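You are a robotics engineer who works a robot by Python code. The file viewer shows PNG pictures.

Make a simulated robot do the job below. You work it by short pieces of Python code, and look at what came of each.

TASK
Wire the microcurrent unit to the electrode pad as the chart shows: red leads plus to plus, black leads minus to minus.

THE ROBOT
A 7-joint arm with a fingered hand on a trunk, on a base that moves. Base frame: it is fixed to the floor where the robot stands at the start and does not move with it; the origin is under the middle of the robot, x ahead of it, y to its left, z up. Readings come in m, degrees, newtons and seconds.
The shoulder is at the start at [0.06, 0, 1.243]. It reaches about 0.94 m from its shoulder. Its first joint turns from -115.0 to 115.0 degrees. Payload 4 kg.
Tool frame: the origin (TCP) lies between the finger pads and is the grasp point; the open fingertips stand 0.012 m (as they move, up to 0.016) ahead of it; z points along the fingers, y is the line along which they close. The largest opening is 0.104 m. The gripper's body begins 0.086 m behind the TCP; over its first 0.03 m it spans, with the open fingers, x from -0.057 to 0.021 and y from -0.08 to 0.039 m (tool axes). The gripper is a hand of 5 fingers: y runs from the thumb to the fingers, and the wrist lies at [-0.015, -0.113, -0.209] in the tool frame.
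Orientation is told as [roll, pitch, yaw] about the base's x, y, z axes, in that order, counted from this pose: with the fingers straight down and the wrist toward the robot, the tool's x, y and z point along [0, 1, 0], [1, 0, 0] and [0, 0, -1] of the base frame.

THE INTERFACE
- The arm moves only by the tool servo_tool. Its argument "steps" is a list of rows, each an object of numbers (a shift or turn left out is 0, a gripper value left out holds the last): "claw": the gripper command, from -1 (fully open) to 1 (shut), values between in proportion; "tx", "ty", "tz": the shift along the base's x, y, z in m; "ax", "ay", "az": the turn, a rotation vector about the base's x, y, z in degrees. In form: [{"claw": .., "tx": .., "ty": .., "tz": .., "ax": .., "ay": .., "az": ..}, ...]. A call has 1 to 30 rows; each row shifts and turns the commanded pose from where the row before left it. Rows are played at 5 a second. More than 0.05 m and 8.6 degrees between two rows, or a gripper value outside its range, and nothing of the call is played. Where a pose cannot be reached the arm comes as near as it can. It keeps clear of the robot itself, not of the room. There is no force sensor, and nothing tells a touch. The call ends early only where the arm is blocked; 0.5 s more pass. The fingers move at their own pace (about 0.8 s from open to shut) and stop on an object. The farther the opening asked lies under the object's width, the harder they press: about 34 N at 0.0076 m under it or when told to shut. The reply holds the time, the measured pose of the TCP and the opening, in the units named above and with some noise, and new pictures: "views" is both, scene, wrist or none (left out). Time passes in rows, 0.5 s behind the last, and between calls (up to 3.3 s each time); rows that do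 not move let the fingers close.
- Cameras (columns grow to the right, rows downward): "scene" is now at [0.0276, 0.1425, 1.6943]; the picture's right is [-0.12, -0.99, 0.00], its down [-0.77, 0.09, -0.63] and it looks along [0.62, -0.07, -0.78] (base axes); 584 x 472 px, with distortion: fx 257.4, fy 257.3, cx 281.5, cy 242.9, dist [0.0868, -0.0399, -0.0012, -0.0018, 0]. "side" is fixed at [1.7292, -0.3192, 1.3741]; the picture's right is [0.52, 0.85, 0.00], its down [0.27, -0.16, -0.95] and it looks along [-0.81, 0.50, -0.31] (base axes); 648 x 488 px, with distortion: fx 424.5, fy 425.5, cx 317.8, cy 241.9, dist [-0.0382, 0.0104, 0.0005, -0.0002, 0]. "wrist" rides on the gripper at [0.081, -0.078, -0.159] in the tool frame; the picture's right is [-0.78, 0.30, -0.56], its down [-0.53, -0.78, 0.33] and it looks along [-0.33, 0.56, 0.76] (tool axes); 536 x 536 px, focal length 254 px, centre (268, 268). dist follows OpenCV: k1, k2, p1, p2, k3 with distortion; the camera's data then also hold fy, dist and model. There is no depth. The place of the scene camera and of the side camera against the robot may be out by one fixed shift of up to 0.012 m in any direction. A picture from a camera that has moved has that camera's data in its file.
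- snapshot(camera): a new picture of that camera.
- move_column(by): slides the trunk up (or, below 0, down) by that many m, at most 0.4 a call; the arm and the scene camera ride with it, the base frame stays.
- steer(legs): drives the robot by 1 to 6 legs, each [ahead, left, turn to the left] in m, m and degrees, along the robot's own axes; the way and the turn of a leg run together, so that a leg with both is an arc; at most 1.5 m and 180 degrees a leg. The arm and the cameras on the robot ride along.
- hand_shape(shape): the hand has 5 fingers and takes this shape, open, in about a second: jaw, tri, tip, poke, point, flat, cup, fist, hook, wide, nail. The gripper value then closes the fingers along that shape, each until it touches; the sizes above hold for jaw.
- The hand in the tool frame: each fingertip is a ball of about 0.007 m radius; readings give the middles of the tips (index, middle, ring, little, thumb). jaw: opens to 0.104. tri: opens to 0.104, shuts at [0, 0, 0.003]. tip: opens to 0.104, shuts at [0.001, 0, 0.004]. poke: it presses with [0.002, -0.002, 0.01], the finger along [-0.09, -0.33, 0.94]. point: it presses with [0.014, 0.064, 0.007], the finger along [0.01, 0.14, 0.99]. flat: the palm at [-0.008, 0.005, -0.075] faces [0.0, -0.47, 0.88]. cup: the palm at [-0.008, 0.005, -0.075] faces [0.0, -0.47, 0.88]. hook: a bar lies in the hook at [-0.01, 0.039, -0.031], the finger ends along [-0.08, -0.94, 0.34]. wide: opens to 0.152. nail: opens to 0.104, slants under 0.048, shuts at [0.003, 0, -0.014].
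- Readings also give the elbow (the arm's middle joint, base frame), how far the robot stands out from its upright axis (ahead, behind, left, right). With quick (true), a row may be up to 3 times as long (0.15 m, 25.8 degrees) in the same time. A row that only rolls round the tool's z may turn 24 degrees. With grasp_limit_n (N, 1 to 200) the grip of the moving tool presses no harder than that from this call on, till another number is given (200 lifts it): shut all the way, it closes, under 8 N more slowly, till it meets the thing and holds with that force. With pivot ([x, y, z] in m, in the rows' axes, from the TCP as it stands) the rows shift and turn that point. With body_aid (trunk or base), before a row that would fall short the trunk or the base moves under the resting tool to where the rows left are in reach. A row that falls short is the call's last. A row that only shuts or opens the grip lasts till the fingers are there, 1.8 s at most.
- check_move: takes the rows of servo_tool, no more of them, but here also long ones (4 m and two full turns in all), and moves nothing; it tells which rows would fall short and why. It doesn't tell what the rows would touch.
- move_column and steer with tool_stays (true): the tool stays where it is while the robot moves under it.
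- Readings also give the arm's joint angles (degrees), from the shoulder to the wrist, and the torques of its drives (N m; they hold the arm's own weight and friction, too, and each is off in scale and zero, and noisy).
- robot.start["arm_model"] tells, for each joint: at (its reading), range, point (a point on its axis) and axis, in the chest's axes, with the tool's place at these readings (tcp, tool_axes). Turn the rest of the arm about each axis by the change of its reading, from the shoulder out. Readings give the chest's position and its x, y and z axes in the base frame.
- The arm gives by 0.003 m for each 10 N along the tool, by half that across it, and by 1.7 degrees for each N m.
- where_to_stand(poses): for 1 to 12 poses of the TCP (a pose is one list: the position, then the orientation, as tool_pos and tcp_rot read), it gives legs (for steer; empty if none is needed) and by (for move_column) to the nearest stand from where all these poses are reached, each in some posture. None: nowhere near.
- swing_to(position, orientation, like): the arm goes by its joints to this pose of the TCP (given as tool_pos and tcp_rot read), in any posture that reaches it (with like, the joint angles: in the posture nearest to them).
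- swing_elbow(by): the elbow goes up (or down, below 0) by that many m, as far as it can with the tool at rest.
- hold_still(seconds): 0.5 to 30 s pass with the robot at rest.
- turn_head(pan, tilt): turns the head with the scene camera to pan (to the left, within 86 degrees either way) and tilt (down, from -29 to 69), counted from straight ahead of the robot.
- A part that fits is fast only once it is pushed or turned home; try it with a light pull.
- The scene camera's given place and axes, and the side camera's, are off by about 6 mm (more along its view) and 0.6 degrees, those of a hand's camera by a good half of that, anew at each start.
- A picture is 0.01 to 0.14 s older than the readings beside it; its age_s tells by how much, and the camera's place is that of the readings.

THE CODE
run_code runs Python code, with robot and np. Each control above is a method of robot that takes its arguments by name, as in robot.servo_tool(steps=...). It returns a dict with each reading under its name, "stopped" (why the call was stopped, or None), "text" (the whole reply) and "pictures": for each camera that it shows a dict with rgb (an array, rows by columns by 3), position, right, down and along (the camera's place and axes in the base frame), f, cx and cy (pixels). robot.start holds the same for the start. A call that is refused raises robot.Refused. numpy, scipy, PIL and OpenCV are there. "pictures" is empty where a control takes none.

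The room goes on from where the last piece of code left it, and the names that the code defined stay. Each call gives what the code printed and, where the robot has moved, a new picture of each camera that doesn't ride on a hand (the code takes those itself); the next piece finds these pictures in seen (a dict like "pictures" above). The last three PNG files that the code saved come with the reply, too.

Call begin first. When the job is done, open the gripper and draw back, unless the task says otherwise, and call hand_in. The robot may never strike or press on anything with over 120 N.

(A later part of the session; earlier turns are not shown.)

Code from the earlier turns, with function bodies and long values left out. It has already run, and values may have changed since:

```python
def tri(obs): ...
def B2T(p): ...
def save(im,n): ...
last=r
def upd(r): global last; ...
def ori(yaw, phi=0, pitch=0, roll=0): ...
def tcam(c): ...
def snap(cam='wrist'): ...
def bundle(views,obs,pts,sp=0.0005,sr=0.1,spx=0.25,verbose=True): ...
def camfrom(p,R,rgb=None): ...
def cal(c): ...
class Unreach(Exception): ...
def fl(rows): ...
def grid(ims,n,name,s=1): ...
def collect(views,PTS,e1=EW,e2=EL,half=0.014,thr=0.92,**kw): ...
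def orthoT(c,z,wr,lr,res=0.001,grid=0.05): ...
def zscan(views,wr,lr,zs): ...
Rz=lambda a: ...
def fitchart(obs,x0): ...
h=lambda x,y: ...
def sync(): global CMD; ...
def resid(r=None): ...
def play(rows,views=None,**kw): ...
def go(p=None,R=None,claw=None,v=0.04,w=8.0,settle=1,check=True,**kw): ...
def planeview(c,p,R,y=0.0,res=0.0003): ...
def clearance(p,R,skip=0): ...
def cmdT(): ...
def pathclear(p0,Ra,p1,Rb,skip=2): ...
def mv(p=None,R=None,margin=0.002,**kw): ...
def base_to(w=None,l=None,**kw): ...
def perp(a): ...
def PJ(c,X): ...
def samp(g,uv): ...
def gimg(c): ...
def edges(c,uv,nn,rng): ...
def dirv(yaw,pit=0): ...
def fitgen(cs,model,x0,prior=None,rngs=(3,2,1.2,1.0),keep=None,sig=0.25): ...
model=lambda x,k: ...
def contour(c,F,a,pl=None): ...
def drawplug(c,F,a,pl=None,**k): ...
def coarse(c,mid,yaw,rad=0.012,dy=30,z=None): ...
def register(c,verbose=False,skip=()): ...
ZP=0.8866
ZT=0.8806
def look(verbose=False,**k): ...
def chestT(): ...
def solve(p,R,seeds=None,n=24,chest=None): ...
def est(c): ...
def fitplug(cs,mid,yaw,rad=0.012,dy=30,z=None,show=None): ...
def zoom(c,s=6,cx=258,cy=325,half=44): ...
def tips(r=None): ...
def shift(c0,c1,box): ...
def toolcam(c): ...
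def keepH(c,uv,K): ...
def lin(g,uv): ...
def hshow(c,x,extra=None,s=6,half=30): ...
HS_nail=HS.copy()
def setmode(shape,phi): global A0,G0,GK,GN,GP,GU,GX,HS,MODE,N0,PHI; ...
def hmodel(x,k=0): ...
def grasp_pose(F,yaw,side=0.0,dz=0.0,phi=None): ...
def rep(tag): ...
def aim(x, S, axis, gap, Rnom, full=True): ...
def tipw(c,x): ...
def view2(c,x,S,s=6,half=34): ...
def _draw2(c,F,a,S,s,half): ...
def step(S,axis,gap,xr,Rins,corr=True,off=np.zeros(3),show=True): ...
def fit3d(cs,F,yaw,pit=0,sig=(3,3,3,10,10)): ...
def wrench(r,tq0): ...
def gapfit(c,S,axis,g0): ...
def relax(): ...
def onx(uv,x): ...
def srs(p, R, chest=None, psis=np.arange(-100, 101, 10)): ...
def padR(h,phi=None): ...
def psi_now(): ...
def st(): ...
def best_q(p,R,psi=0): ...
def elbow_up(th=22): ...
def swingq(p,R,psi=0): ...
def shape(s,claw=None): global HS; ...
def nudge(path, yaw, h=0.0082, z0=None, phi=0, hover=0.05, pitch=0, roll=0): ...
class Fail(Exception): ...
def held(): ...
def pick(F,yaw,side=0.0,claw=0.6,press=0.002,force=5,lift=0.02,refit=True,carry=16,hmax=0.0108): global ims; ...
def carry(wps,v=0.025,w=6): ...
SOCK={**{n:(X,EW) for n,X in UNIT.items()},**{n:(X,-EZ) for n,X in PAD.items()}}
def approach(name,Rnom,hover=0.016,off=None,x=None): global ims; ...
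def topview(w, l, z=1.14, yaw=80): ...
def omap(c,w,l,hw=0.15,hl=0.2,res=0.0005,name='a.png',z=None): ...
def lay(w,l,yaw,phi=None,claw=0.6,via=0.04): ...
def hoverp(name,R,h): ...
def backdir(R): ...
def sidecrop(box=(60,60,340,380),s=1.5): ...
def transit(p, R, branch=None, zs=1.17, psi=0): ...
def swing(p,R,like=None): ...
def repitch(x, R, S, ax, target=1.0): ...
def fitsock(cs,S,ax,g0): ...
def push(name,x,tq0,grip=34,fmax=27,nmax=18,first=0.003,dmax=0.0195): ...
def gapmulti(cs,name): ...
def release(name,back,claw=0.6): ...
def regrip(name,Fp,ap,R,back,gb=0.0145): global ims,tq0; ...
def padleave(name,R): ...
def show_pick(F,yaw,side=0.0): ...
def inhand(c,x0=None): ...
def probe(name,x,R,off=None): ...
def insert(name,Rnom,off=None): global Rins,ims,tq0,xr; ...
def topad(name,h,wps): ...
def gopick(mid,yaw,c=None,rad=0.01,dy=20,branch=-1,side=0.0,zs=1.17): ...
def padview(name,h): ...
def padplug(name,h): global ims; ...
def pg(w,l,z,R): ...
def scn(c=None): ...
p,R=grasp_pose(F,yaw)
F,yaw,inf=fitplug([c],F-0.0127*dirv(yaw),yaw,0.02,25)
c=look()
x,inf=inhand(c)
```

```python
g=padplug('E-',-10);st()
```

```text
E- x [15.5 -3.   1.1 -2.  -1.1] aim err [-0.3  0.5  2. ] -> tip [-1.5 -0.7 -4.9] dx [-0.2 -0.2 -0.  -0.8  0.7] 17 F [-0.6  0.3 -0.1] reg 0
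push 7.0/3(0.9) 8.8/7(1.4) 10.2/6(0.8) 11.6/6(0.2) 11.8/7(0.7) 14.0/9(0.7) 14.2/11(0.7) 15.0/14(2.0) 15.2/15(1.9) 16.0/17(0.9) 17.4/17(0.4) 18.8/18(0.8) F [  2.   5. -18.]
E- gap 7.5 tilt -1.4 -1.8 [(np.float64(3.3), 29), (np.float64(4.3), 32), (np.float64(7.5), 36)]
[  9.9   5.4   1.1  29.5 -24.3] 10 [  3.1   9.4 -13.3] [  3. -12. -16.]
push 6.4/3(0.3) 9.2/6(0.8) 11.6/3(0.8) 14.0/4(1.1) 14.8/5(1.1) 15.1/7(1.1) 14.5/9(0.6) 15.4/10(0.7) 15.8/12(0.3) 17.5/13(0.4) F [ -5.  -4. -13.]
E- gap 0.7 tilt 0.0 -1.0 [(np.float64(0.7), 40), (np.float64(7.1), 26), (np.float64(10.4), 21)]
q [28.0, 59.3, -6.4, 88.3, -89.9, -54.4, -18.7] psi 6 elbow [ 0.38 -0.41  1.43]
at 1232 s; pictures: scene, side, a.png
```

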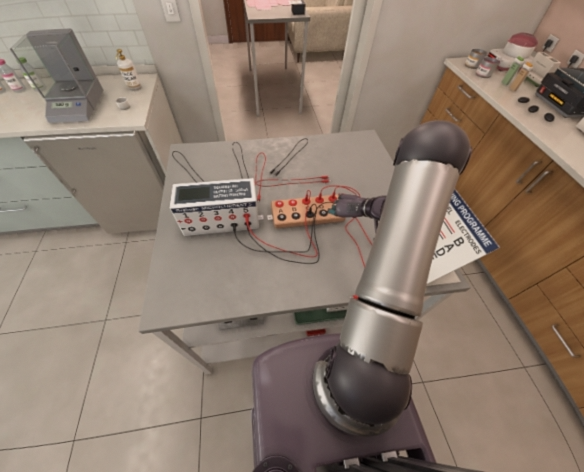

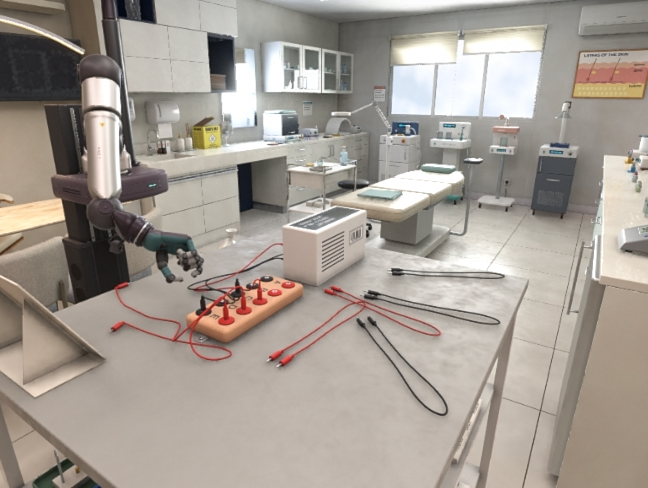

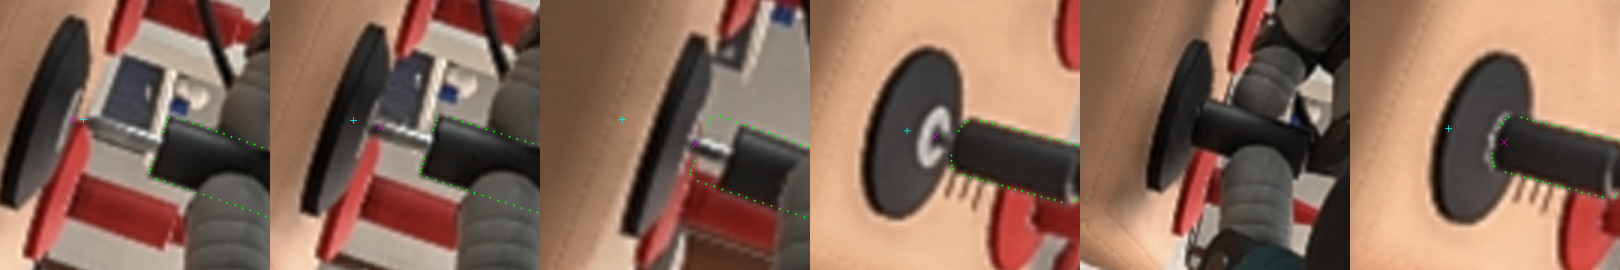

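```python
p,R=cmdT();mv(p+np.array([-0.03,0,0.12]),R)
print(np.round(HS_nail*1e3))
def plugclear(name,R,others,gap=0.0):
    S,ax=SOCK[name];p=S-ax*(0.0145+gap)-R@G0;C=p+HS_nail[:,:3]@R.T;out=[]
    for o in others:
        So,ao=SOCK[o];t=np.clip((So-C)@ao,0,0.037);Q=So-t[:,None]*ao;d=np.linalg.norm(C-Q,axis=1)-HS_nail[:,3]-np.where(t<0.026,0.006,0.004)
        out.append('%s %.0f(%d)'%(o,d.min()*1e3,d.argmin()))
    return out,clearance(p,R,2)
for roll in(0,10,20,30,-10):
    print(roll,plugclear('3+',ori(0,25,0,roll),['2+','4+','3-','4-','2-']))
for h in(-25,-15,-5,5):
    print(h,plugclear('B+',padR(h),['C+','C-','A+','A-','B-']))
for h in(-25,-15,-5,5):
    print(h,plugclear('A+',padR(h),['B+','B-','C-','A-']))
for h in(-25,-15,-5,5):
    print(h,plugclear('D-',padR(h),['C-','E-','D+','C+','E+']))
```

```text
[[   3.  -20.  -14.    7.]
 [   3.   20.  -14.    7.]
 [   3.  -43.  -25.    9.]
 [   5.  -50.  -45.   11.]
 [   8.  -52.  -66.   13.]
 [   9.  -40.  -92.   17.]
 [   3.   30.  -24.    8.]
 [   5.   44.  -41.    9.]
 [   9.   38.  -60.   10.]
 [  12.   30.  -75.   12.]
 [  -9.   30.  -38.    9.]
 [  -9.   10.  -36.    9.]
 [ -27.   28.  -42.    9.]
 [ -27.    8.  -42.    9.]
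 [ -43.   22.  -50.    9.]
 [ -43.    5.  -50.    9.]
 [ -45.   20.  -75.   12.]
 [ -30.    5. -100.   28.]
 [   0.    5. -100.   26.]
 [ -15.  -40. -115.   38.]
 [ -15.  -70. -153.   40.]
 [ -15. -113. -209.   52.]
 [  87.  -82. -170.   28.]
 [  50.  -82. -172.   14.]]
0 (['2+ -2(2)', '4+ 10(6)', '3- 37(1)', '4- 43(1)', '2- 41(2)'], (0.0102, 'unit', 2))
10 (['2+ 6(2)', '4+ 2(7)', '3- 34(1)', '4- 40(6)', '2- 46(0)'], (0.0102, 'unit', 2))
20 (['2+ 13(2)', '4+ -6(7)', '3- 30(1)', '4- 35(6)', '2- 50(0)'], (0.0102, 'unit', 2))
30 (['2+ 21(2)', '4+ -13(7)', '3- 27(1)', '4- 30(6)', '2- 53(0)'], (0.0102, 'unit', 2))
-10 (['2+ -7(2)', '4+ 14(6)', '3- 34(0)', '4- 46(1)', '2- 34(2)'], (0.0102, 'unit', 2))
-25 (['C+ 19(2)', 'C- 13(4)', 'A+ -8(7)', 'A- -4(18)', 'B- -8(5)'], (0.0098, 'pad', 2))
-15 (['C+ 11(2)', 'C- 5(4)', 'A+ -1(7)', 'A- 5(18)', 'B- -0(18)'], (0.0098, 'pad', 2))
-5 (['C+ 4(2)', 'C- 2(5)', 'A+ 8(7)', 'A- 10(9)', 'B- -10(18)'], (0.0098, 'pad', 2))
5 (['C+ -1(2)', 'C- -10(5)', 'A+ 15(6)', 'A- 17(9)', 'B- -13(18)'], (0.0098, 'pad', 2))
-25 (['B+ 19(2)', 'B- 13(4)', 'C- 66(3)', 'A- -8(5)'], (0.0097, 'pad', 2))
-15 (['B+ 11(2)', 'B- 5(4)', 'C- 58(4)', 'A- -0(18)'], (0.0097, 'pad', 2))
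-5 (['B+ 4(2)', 'B- 2(5)', 'C- 46(20)', 'A- -10(18)'], (0.0097, 'pad', 2))
5 (['B+ -1(2)', 'B- -10(5)', 'C- 29(20)', 'A- -13(18)'], (0.0097, 'pad', 2))
-25 (['C- -8(7)', 'E- 19(2)', 'D+ 53(1)', 'C+ 58(6)', 'E+ 76(0)'], (0.0101, 'pad', 2))
-15 (['C- -1(7)', 'E- 11(2)', 'D+ 57(1)', 'C+ 63(6)', 'E+ 72(0)'], (0.0101, 'pad', 2))
-5 (['C- 8(7)', 'E- 4(2)', 'D+ 60(1)', 'C+ 66(1)', 'E+ 69(0)'], (0.0101, 'pad', 2))
5 (['C- 15(6)', 'E- -1(2)', 'D+ 60(0)', 'C+ 69(1)', 'E+ 64(2)'], (0.0101, 'pad', 2))
at 1233 s; pictures: scene, side
```

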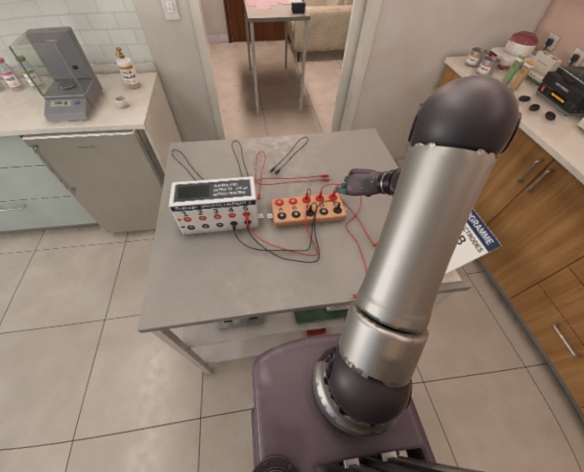

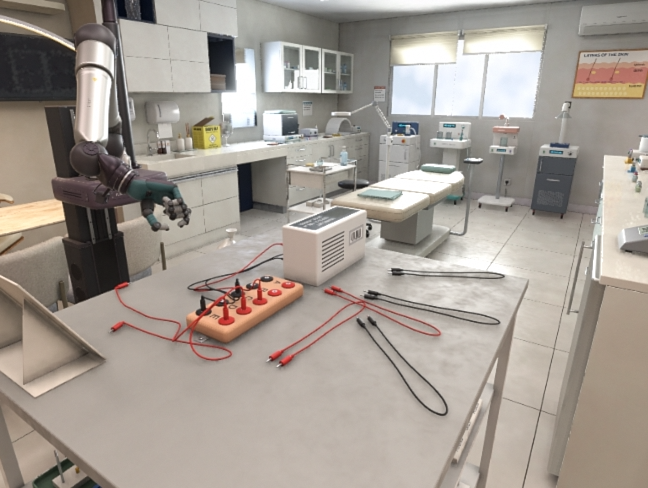

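```python
setmode('nail',10)
F=np.array([0.386,-0.42,ZP]);yaw=90
p,R=grasp_pose(F,yaw);print(clearance(p,R,2))
print([(o[0],o[1].round(),round(o[3])) for o in srs(p+[0,0,0.06],R,psis=[-30,0,30])])
c=transit(p-0.02*dirv(yaw)+[0,0,0.07],R,branch=1,psi=-20);st()
F,yaw,inf=fitplug([c],F-0.0127*dirv(yaw),yaw,0.015,20)
omap(c,0.42,-0.43,0.08,0.1,0.0003,'a.png')
```

```text
(0.0097, 'table', 6)
[(-30, array([ 89.,  55.,  35., 132., 126.,  12., 169.]), 3), (-30, array([ 89.,  55.,  35., 132., -54., -12., -11.]), 23), (0, array([  55.,   46.,    0.,  132.,  110.,   37., -160.]), 12), (0, array([ 55.,  46.,   0., 132., -70., -37.,  20.]), 57), (30, array([  21.,   55.,  -35.,  132.,  114.,   63., -147.]), 25), (30, array([ 21.,  55., -35., 132., -66., -63.,  33.]), 52)]
q [61.0, 44.3, 4.4, 129.4, 101.9, 33.4, -154.6] psi -3 elbow [ 0.24 -0.48  1.5 ]
plug [ 0.3859 -0.4206  0.8866] yaw 89.1 score 0.78 42 41 med 0.10
at 1242 s; pictures: scene, side, a.png
```

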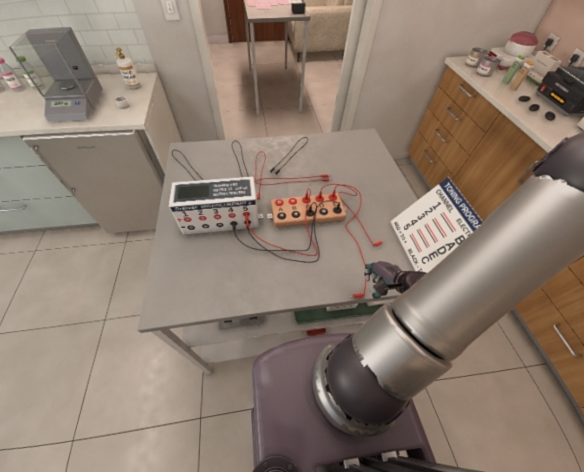

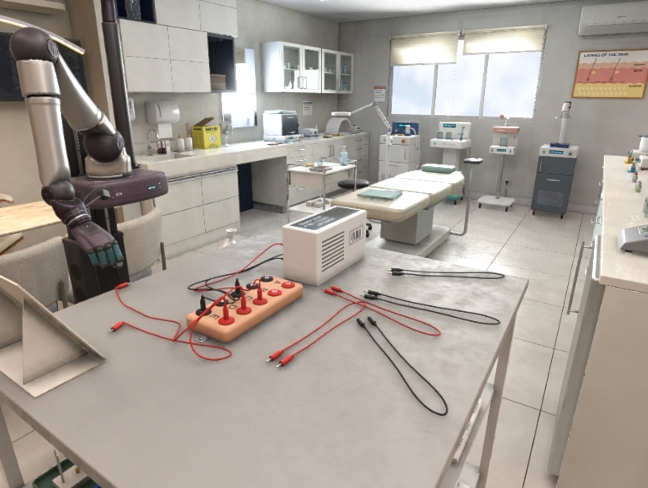

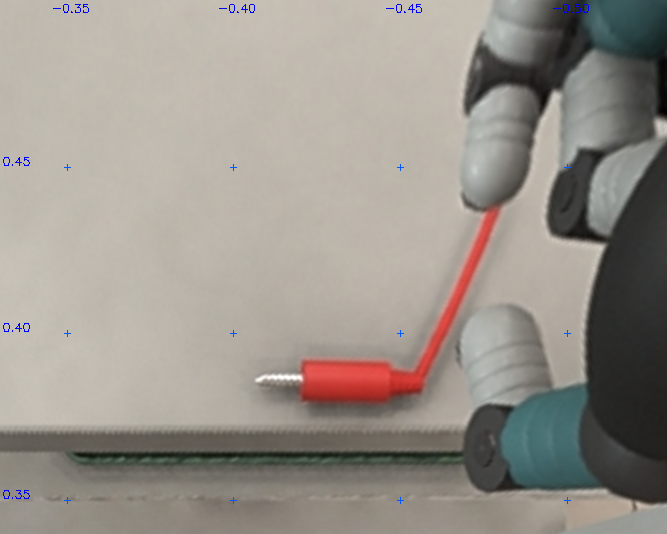

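```python
x=show_pick(F,yaw)
R=ori(118,10);carry([(pg(0.45,-0.46,0.91,R),R)],v=0.015);st()
lay(0.445,-0.44,118,phi=10,via=0.012)
hold=upd(robot.hold_still(seconds=1));c=look();est(c)
omap(c,0.5,-0.45,0.15,0.15,0.0005,'b.png')
```

```text
refit [-0.1  0.4] -3.9 16; tips 6.9 mm up; inhand [14.7 -2.   0.7 -3.2  1.2] 22 [  3.8   9.3 -13.4] [  2.5 -12.9 -14.7]
q [39.0, 57.5, -11.6, 107.8, 80.1, 48.8, -142.4] psi 10 elbow [ 0.35 -0.45  1.44]
at 1257 s; pictures: scene, side, a.png, b.png
```

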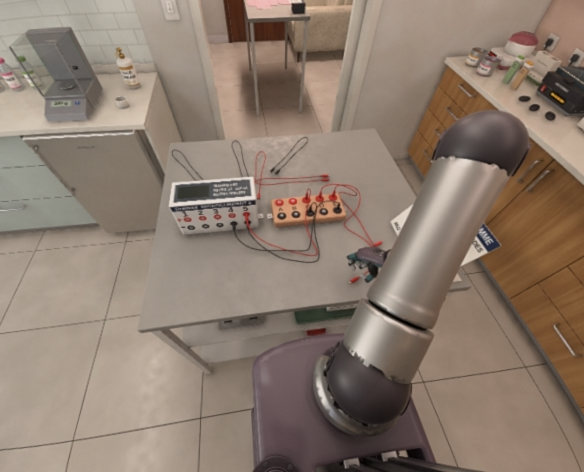

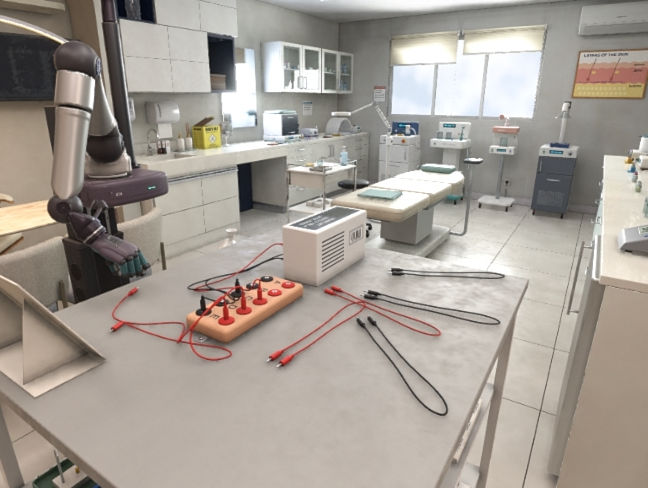

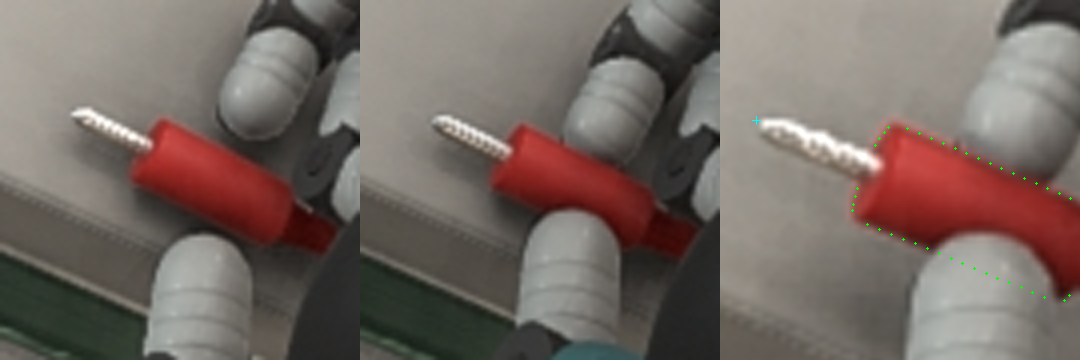

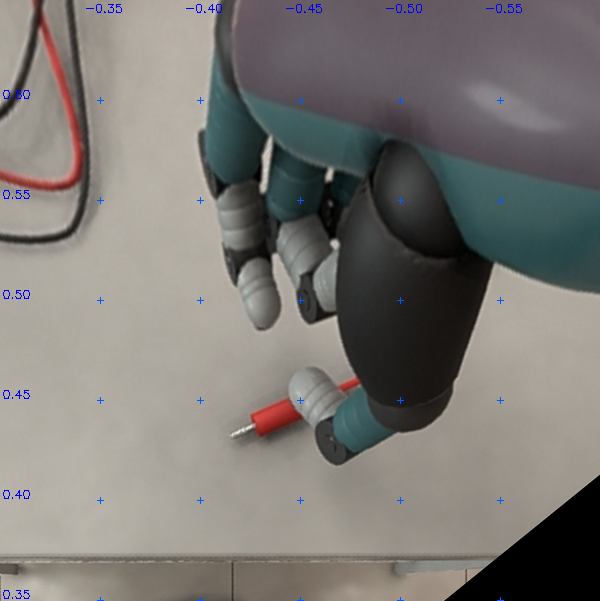

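```python
p,R=cmdT();mv(p+np.array([0,0.02,0.28]),R)
swingq([0.58,-0.22,1.25],ori(60,0));st()
print(last['text'])
r=upd(robot.turn_head(pan=70,tilt=55));a=tcam(r['pictures']['scene'])
r=upd(robot.turn_head(pan=35,tilt=45));b=tcam(r['pictures']['scene'])
save(np.hstack([a['rgb'],b['rgb']]),'a.png')
save(np.hstack([orthoT(k,0.0,(-0.7,1.8),(-0.3,1.6),0.004,0.2) for k in(a,b)]),'b.png')
```

```text
q [-9.9, 7.0, 4.4, 105.3, 143.1, -45.4, -114.4] psi -1 elbow [ 0.16 -0.26  1.59]
time: 1262.8
tool_pos: [0.6184, 0.0491, 1.2509]
tcp_rot: [0.1, -0.1, -4.5]
opening: 0.0211
shape: nail
fingertips: [[0.0024, 0.018, -0.0128], [-0.0093, -0.0042, -0.0465], [-0.0246, -0.0079, -0.0552], [-0.0372, -0.0078, -0.0621], [0.003, -0.018, -0.015]]
joint angles: [-9.9, 7.0, 4.4, 105.3, 143.1, -45.4, -114.4]
joint torques: [0.51, -7.29, 0.4, -7.04, -0.56, 0.33, -0.01]
elbow: [0.2562, -0.1684, 1.5942]
trunk travel left (down, up): [-0.825, 0.165]
robot x, y, heading: [0.1713, -0.2169, 25.4]
stands out: [0.58, 0.276, 0.276, 0.276]
chest position: [0.1664, -0.2178, 1.2458]
chest axes: [[0.9023, 0.4312, -0.0009], [-0.4312, 0.9023, -0.0008], [0.0005, 0.0011, 1.0]]
head pan, tilt: [-8.1, 54.9]
at 1266 s; pictures: scene, side, a.png, b.png
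```

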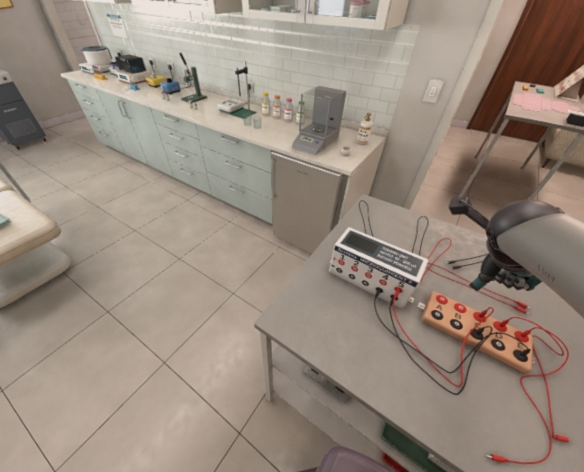

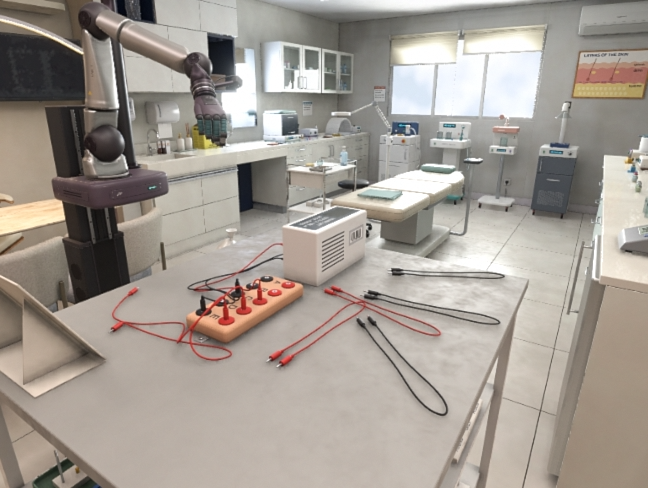

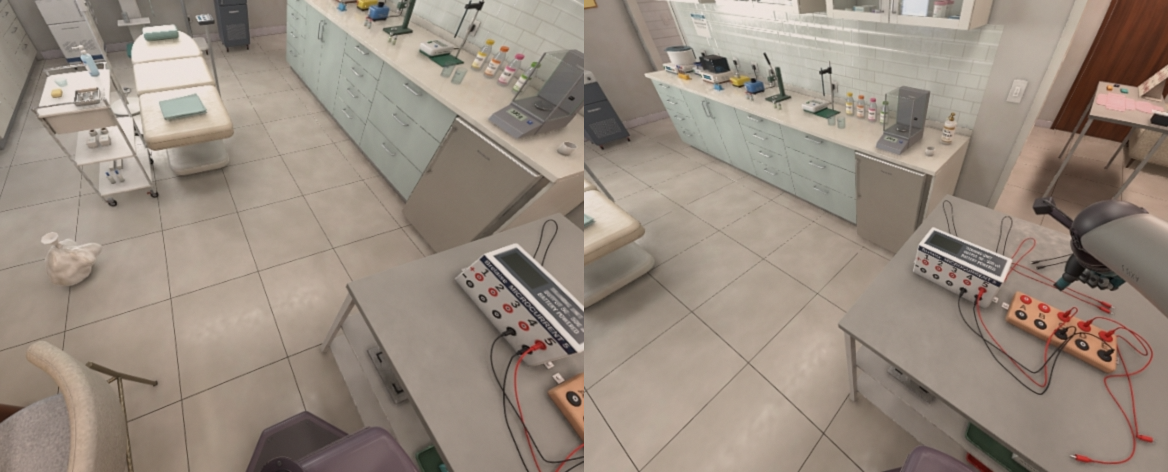

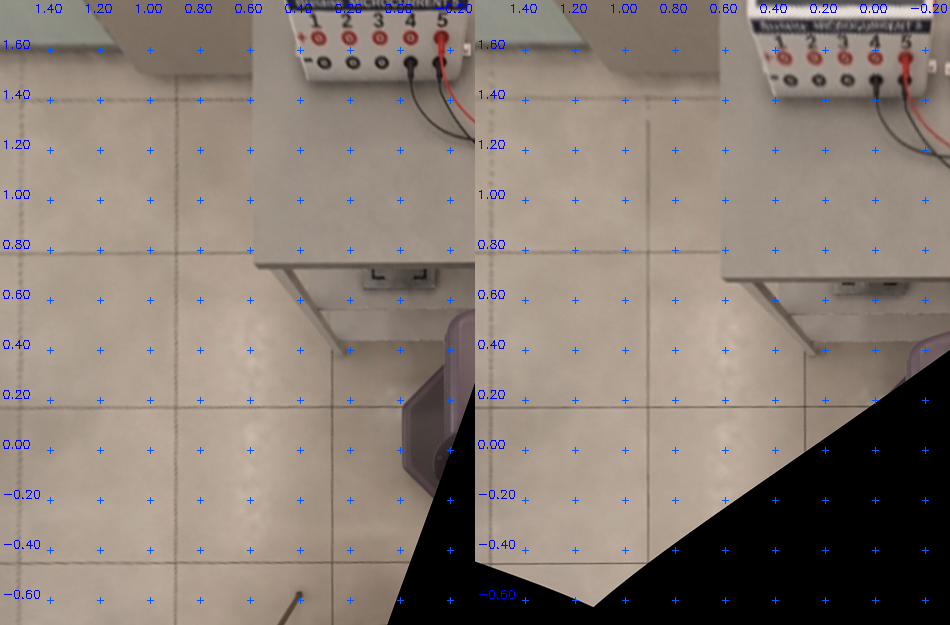

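```python
upd(robot.turn_head(pan=0,tilt=50))
base_to(l=0.62)
r=upd(robot.steer(legs=[[0,0,-90.2]]));sync();print(B2T(r['chest position']),r['robot x, y, heading'])
base_to(w=0.85,l=0.60)
print(cmdT()[0])
```

```text
base [0.0593 0.63   1.245 ] 25.1
[0.0597 0.6273 1.2459] [-0.2148, 0.5937, -66.0]
base [0.8589 0.5992 1.2463] -66.0
[0.8922 0.0779 1.2509]
at 1281 s; pictures: scene, side
```

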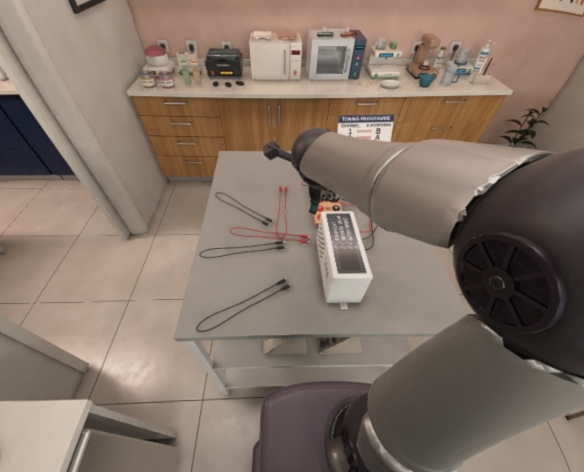

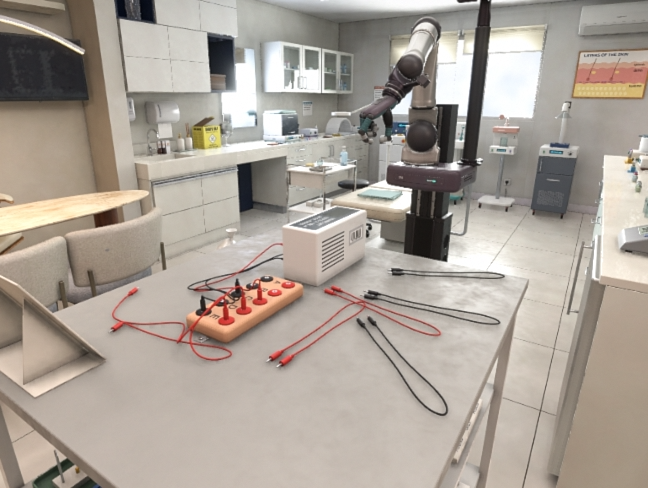

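```python
base_to(w=0.90,l=0.565)
c1=topview(1.03,0.04,z=1.14,yaw=-10);st()
c2=topview(1.0,-0.16,z=1.14,yaw=-10);st()
save(np.hstack([orthoT(k,ZP,(0.82,1.33),(-0.4,0.27),0.0008,0.05) for k in(c1,c2)]),'a.png')
```

```text
base [0.8984 0.5676 1.2459] -65.8
q [-13.1, 16.6, 5.9, 114.9, 129.4, -22.5, -109.9] psi -2 elbow [0.92 0.41 1.58]
q [-0.3, 43.5, 14.5, 73.5, 141.3, -32.9, -136.0] psi -10 elbow [0.9  0.26 1.5 ]
at 1286 s; pictures: scene, side, a.png
```

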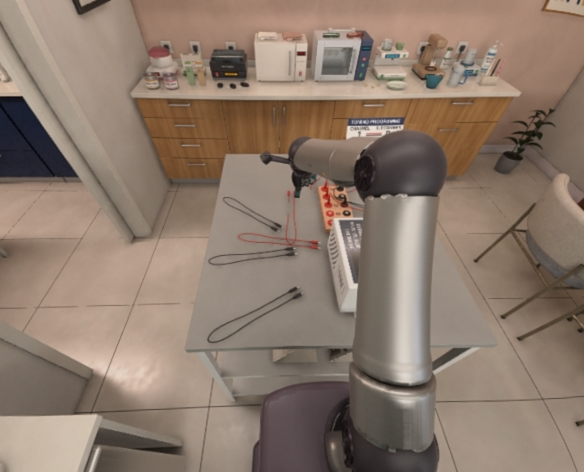

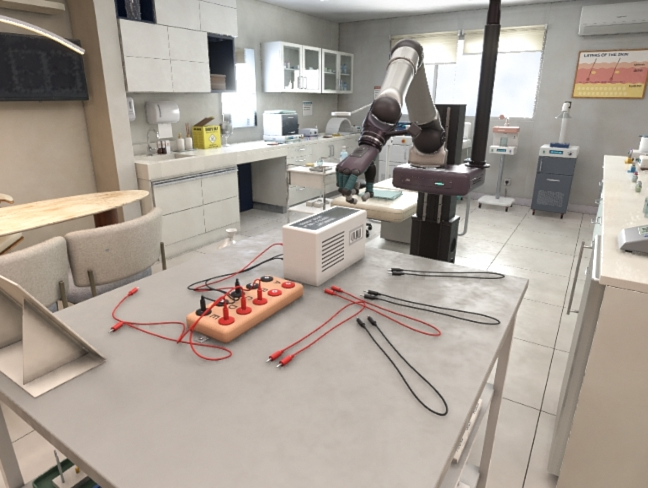

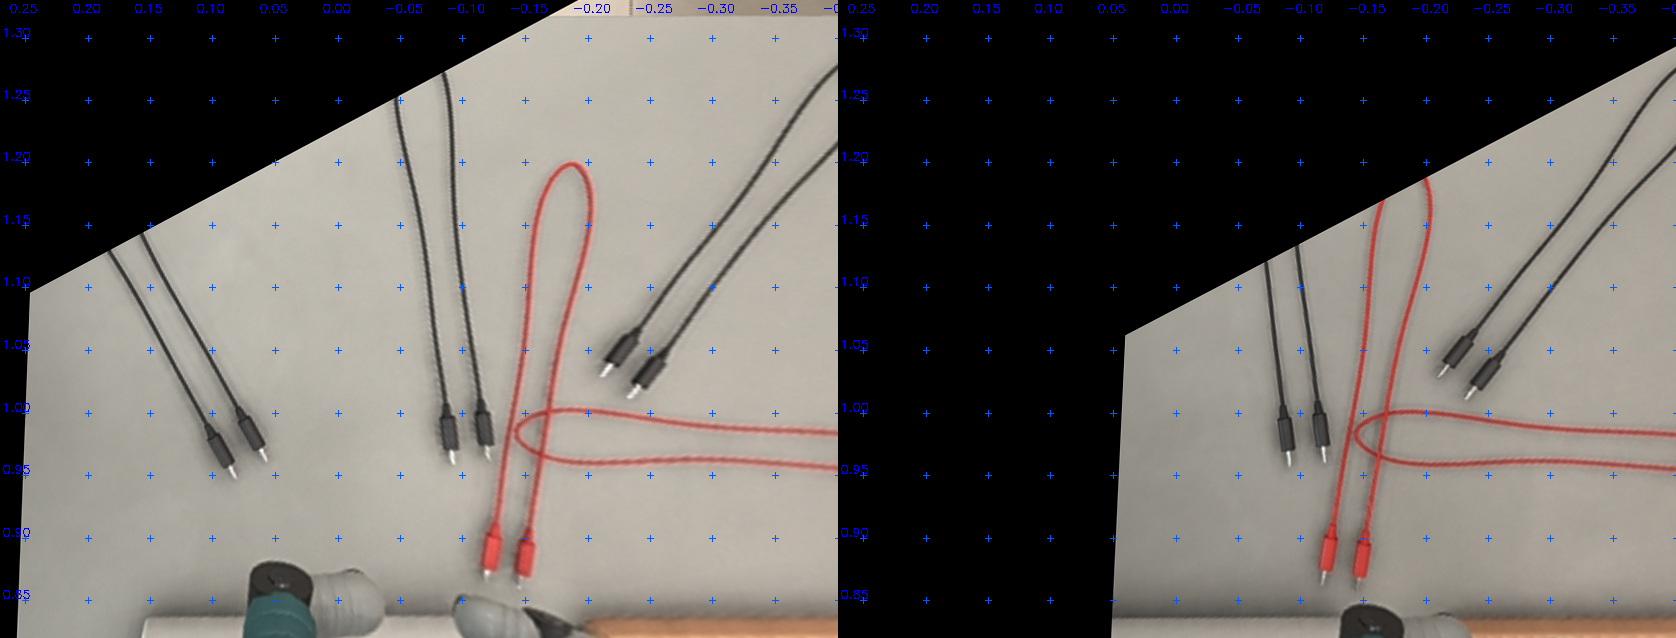

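```python
shape('point')
def pview(w,l,yaw=0,h=0.06):
    R=ori(yaw,0);b=np.array([0.014,0.064,0.0]);p=np.array([w,l,ZT+h])-R@b
    p0,R0_=cmdT()
    if np.linalg.norm(p0[:2]-p[:2])>0.05 and p0[2]<1.05: mv([p0[0],p0[1],1.06],R0_,settle=0)
    p0,R0_=cmdT();mv([p[0],p[1],max(p0[2],p[2])],R,settle=0);elbow_up();mv(p,R,settle=2);c=look();est(c);return c
c=pview(0.98,0.08,0);st()
Fa,ya,_=fitplug([c],np.array([0.972,0.093,ZP]),-152,0.008,12)
Fb,yb,_=fitplug([c],np.array([0.985,0.068,ZP]),-152,0.008,12)
omap(c,0.99,0.09,0.1,0.1,0.0003,'a.png')
```

```text
q [7.4, 45.6, 21.6, 134.8, 25.8, -39.9, -24.3] psi -16 elbow [0.86 0.26 1.49]
plug [0.9585 0.0886 0.8866] yaw -149.8 score 0.54 33 29 med 0.11
plug [0.972  0.0642 0.8866] yaw -150.5 score 0.73 44 44 med 0.11
at 1292 s; pictures: scene, side, a.png
```

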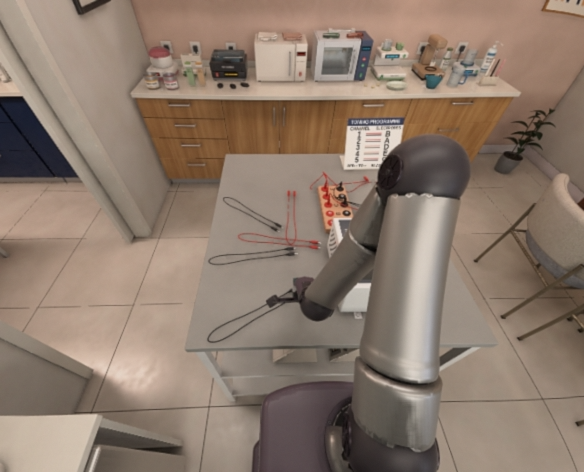

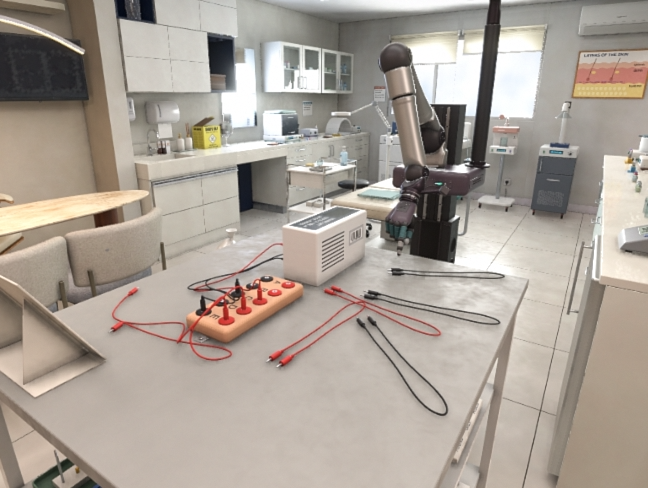

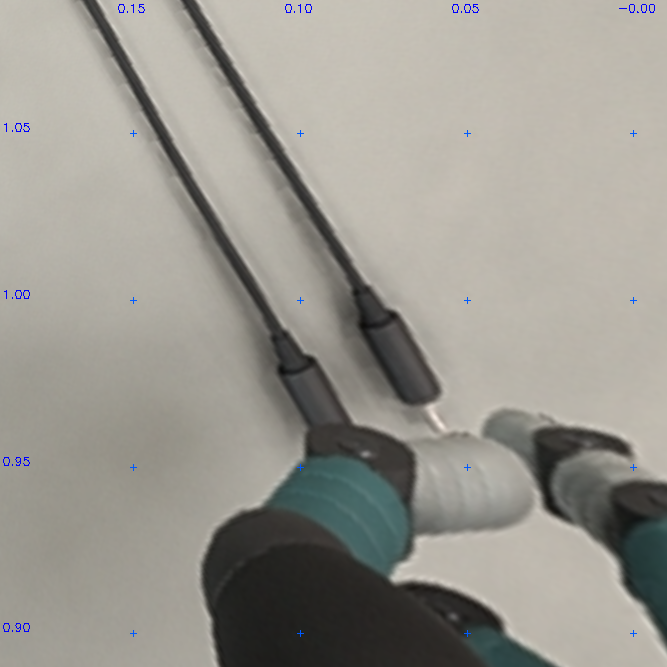

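```python
def part(Fa,Fb,yaw,dist=0.05,back=0.02,hy=0):
    # push plug a away from plug b
    m=(Fa+Fb)/2-back*dirv(yaw);u=Fa-Fb;u=u-(u@dirv(yaw))*dirv(yaw);u/=np.linalg.norm(u)
    return nudge([m[:2],(m+dist*u)[:2]],hy)
c0,c1=part(Fa,Fb,-150,0.047,0.021)
c=look();est(c)
save(np.hstack([orthoT(k,ZP,(0.88,1.08),(0.0,0.2),0.0005,0.05) for k in(c0,c1,c)]),'a.png')
```

```text
at 1298 s; pictures: scene, side, a.png
```

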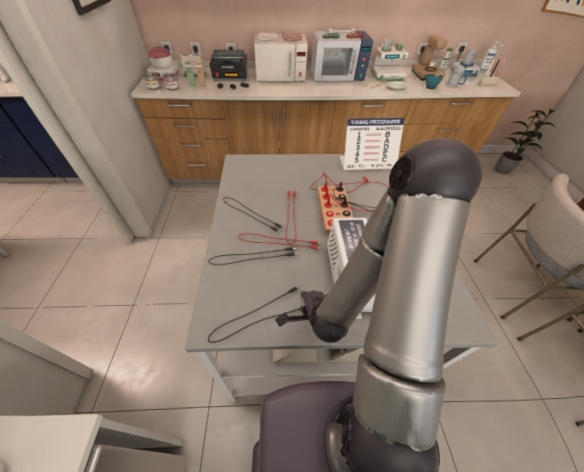

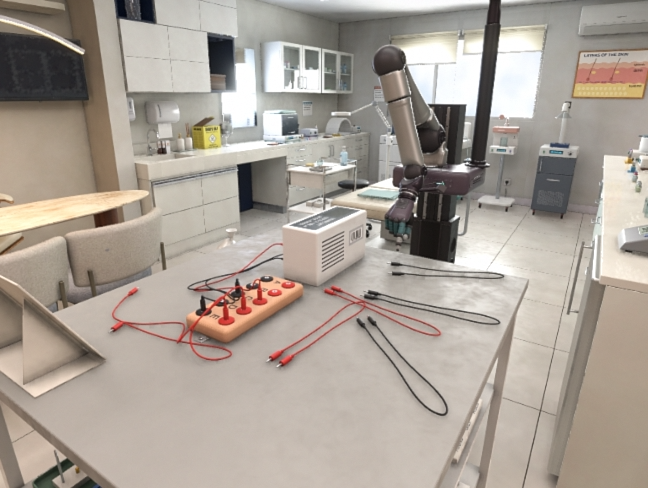

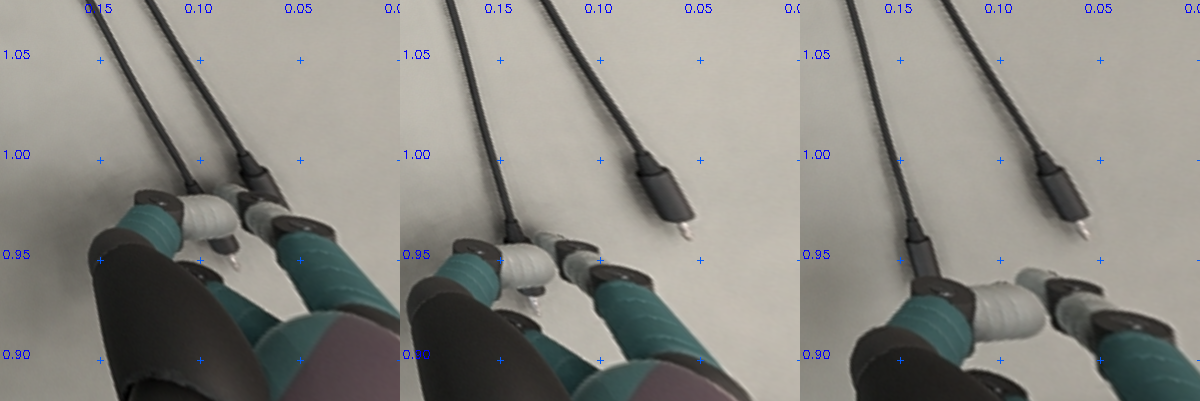

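```python
p,R=cmdT();mv(p+[0,0,0.08],R)
x=gopick(Fb-0.0127*dirv(yb),yb);st()
```

```text
plug [0.9728 0.0625 0.8866] yaw -150.9 score 0.85 44 42 med 0.19
refit [0.4 0.3] 0.6 26; tips 8.1 mm up; inhand [14.2 -2.4  1.  -2.9 -0.2] 24 [  3.8   7.4 -13.7] [  2.7 -13.  -14.8]
q [-17.5, 72.0, 14.4, 73.0, 143.4, -79.8, 26.0] psi -14 elbow [0.99 0.19 1.35]
at 1319 s; pictures: scene, side, a.png
```

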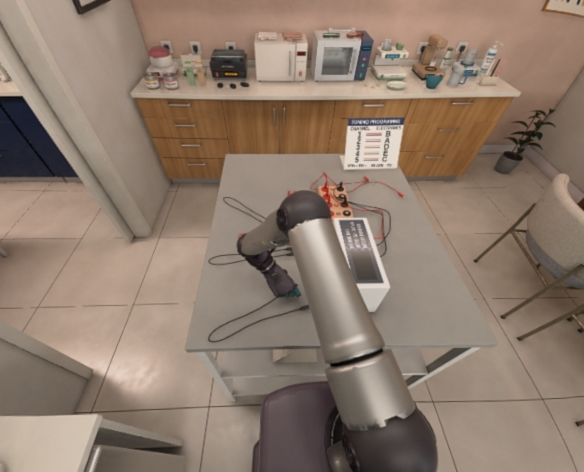

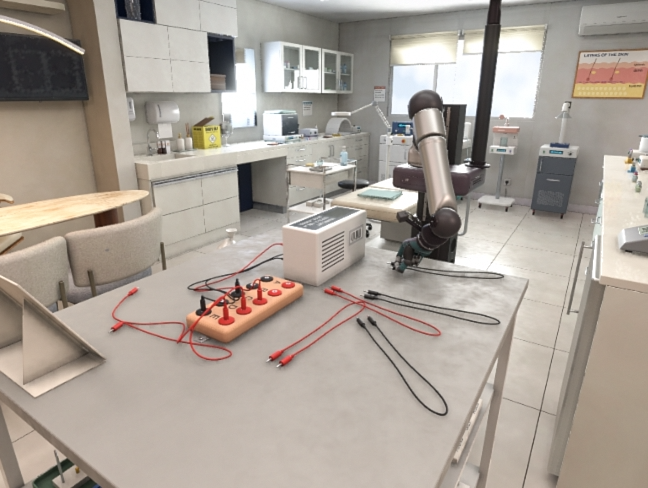

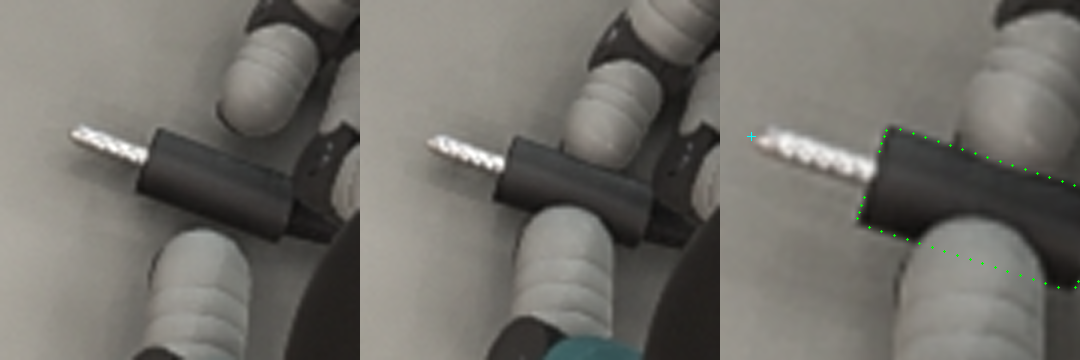

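```python
carry([([0.99,0.05,1.05],ori(-140,25,-10)),([1.0,0.0,1.25],ori(-100,25,-25)),([1.0,-0.02,1.42],ori(-90,25,-35))],v=0.025);st()
r=upd(robot.move_column(by=0.15));sync();print(cmdT()[0],r['trunk travel left (down, up)'])
carry([([0.98,-0.02,1.73],ori(-90,25,-40))],v=0.02);st()
upd(robot.hold_still(seconds=1))
```

```text
q [-19.6, 10.0, 16.1, 93.5, 107.8, -71.8, -12.2] psi -3 elbow [0.91 0.45 1.59]
[ 0.9988 -0.021   1.5691] [-0.976, 0.014]
q [-19.5, 6.6, 14.4, 72.9, 111.8, -77.0, -32.5] psi -2 elbow [0.91 0.47 1.74]
at 1334 s; pictures: scene, side
```

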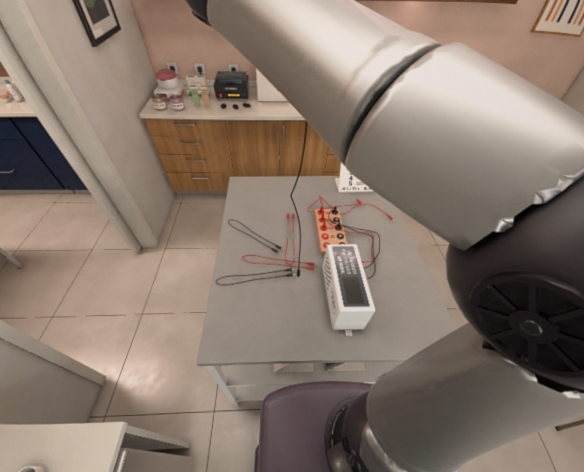

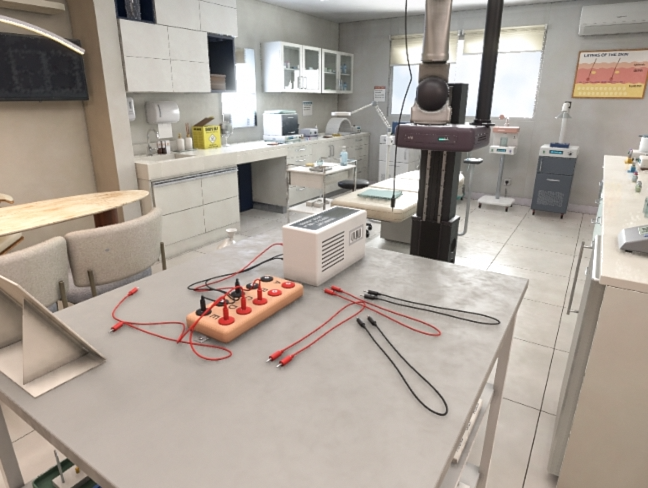

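```python
carry([([0.60,-0.05,1.73],ori(-90,25,-40))],v=0.02);st()
base_to(w=0.58,tool_stays=True);st();print(cmdT()[0])
carry([([0.48,-0.2,1.62],ori(-90,25,-40)),([0.48,-0.31,1.57],ori(-90,25,-35))],v=0.015);st()
upd(robot.hold_still(seconds=2))
s1=tcam(snap('scene')[0]);s2=tcam(snap('side')[0])
save(np.hstack([s1['rgb'],s2['rgb'][:472]]),'a.png')
```

```text
q [18.9, 10.1, -8.5, 68.6, 161.7, -33.2, -85.2] psi 2 elbow [0.87 0.45 1.74]
base [0.5866 0.5681 1.3938] -66.2
q [-14.2, 6.9, 8.4, 72.3, 116.1, -67.2, -37.6] psi -1 elbow [0.59 0.47 1.74]
[ 0.6065 -0.0499  1.7315]
q [0.3, 54.3, 9.1, 25.4, 121.3, -54.4, -52.6] psi -8 elbow [0.57 0.23 1.6 ]
at 1358 s; pictures: scene, side, a.png
```

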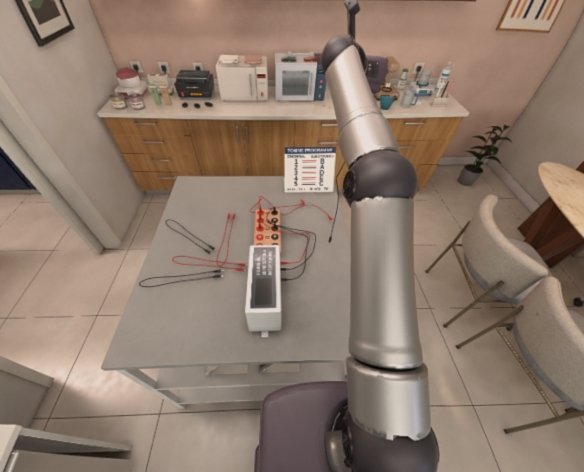

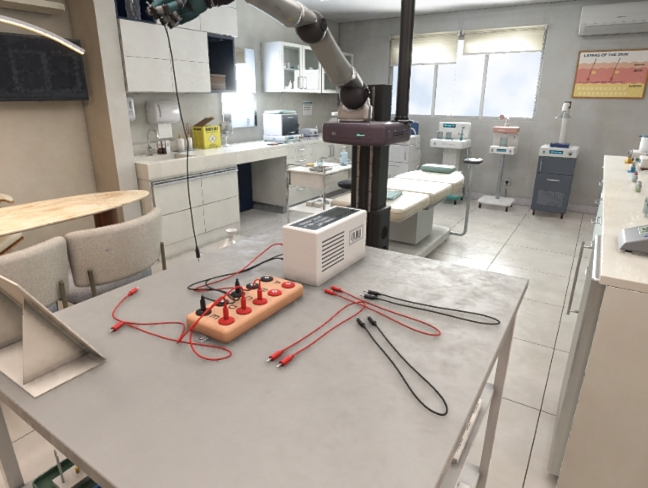

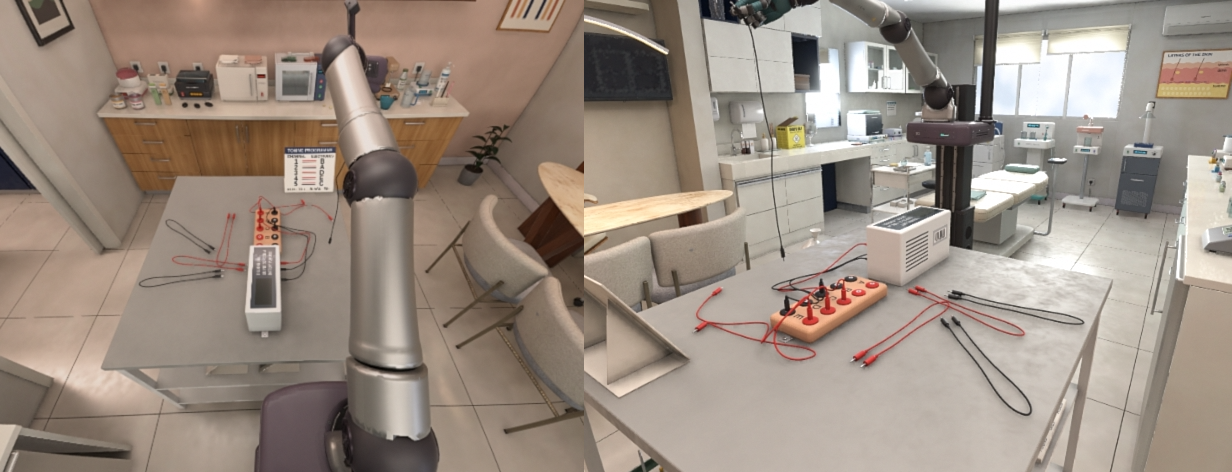

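```python
try: print(tri([(s1,(330,241)),(s2,(198,256))]))
except Exception as e: print(e)
carry([([0.475,-0.30,1.535],ori(-90,25,-35)),([0.465,-0.23,1.485],ori(-90,25,-35)),([0.44,-0.12,1.38],ori(-90,25,-30))],v=0.012);st()
s1=tcam(snap('scene')[0]);omap(s1,0.58,-0.15,0.25,0.4,0.001,'a.png')
```

```text
(array([ 0.493 , -0.2368,  0.9411]), [0.005318151844738009, 0.005318151844737978])
q [-6.6, 29.7, -12.6, 98.0, 87.4, -28.9, 5.2] psi 6 elbow [0.6  0.34 1.7 ]
at 1368 s; pictures: scene, side, a.png
```

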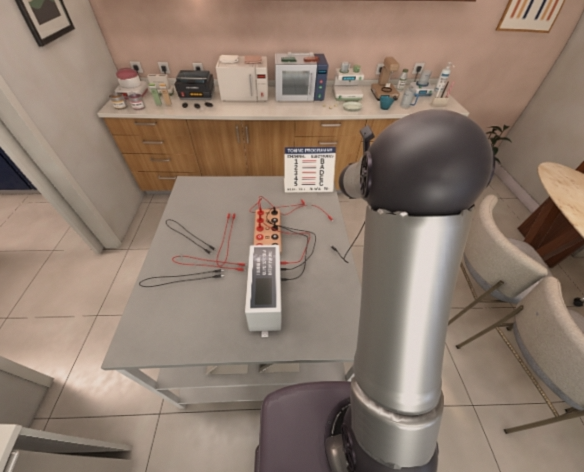

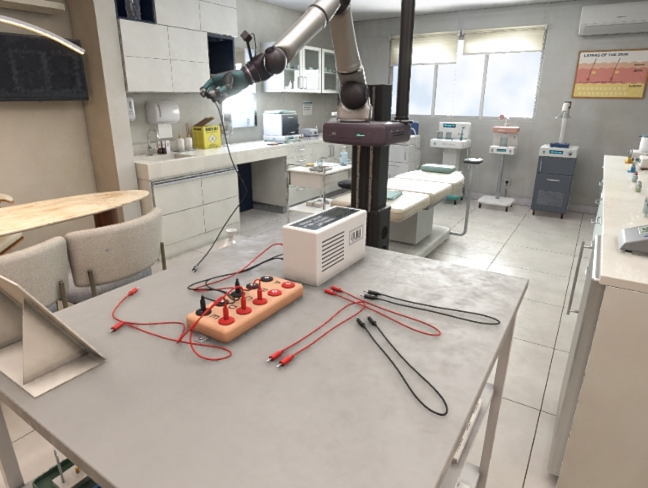

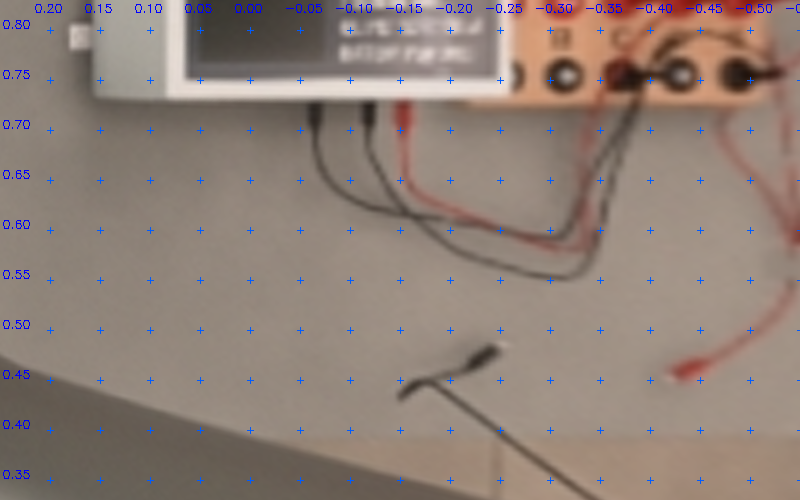

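```python
carry([([0.43,-0.02,1.27],ori(-85,25,-25))],v=0.015)
r=upd(robot.move_column(by=-0.15,tool_stays=True));sync();st()
carry([([0.46,0.05,1.16],ori(-60,25,-15)),([0.54,0.05,1.06],ori(-25,25,-5)),([0.62,0.02,0.98],ori(0,25))],v=0.018);st()
s1=tcam(snap('scene')[0]);omap(s1,0.58,-0.15,0.25,0.4,0.001,'a.png')
c=look();est(c);x,inf=inhand(c);print(x.round(1),inf['inl'],c['nreg']);save(c['rgb'],'b.png')
```

```text
q [-8.3, 11.2, -18.3, 113.5, 92.8, -22.3, -10.8] psi 4 elbow [0.59 0.44 1.59]
q [32.3, 50.1, 27.9, 112.8, -47.2, -14.3, 37.1] psi -22 elbow [0.44 0.28 1.47]
[15.2 -3.1  1.5  2.1 -3.4] 22 9
at 1385 s; pictures: scene, side, a.png, b.png
```

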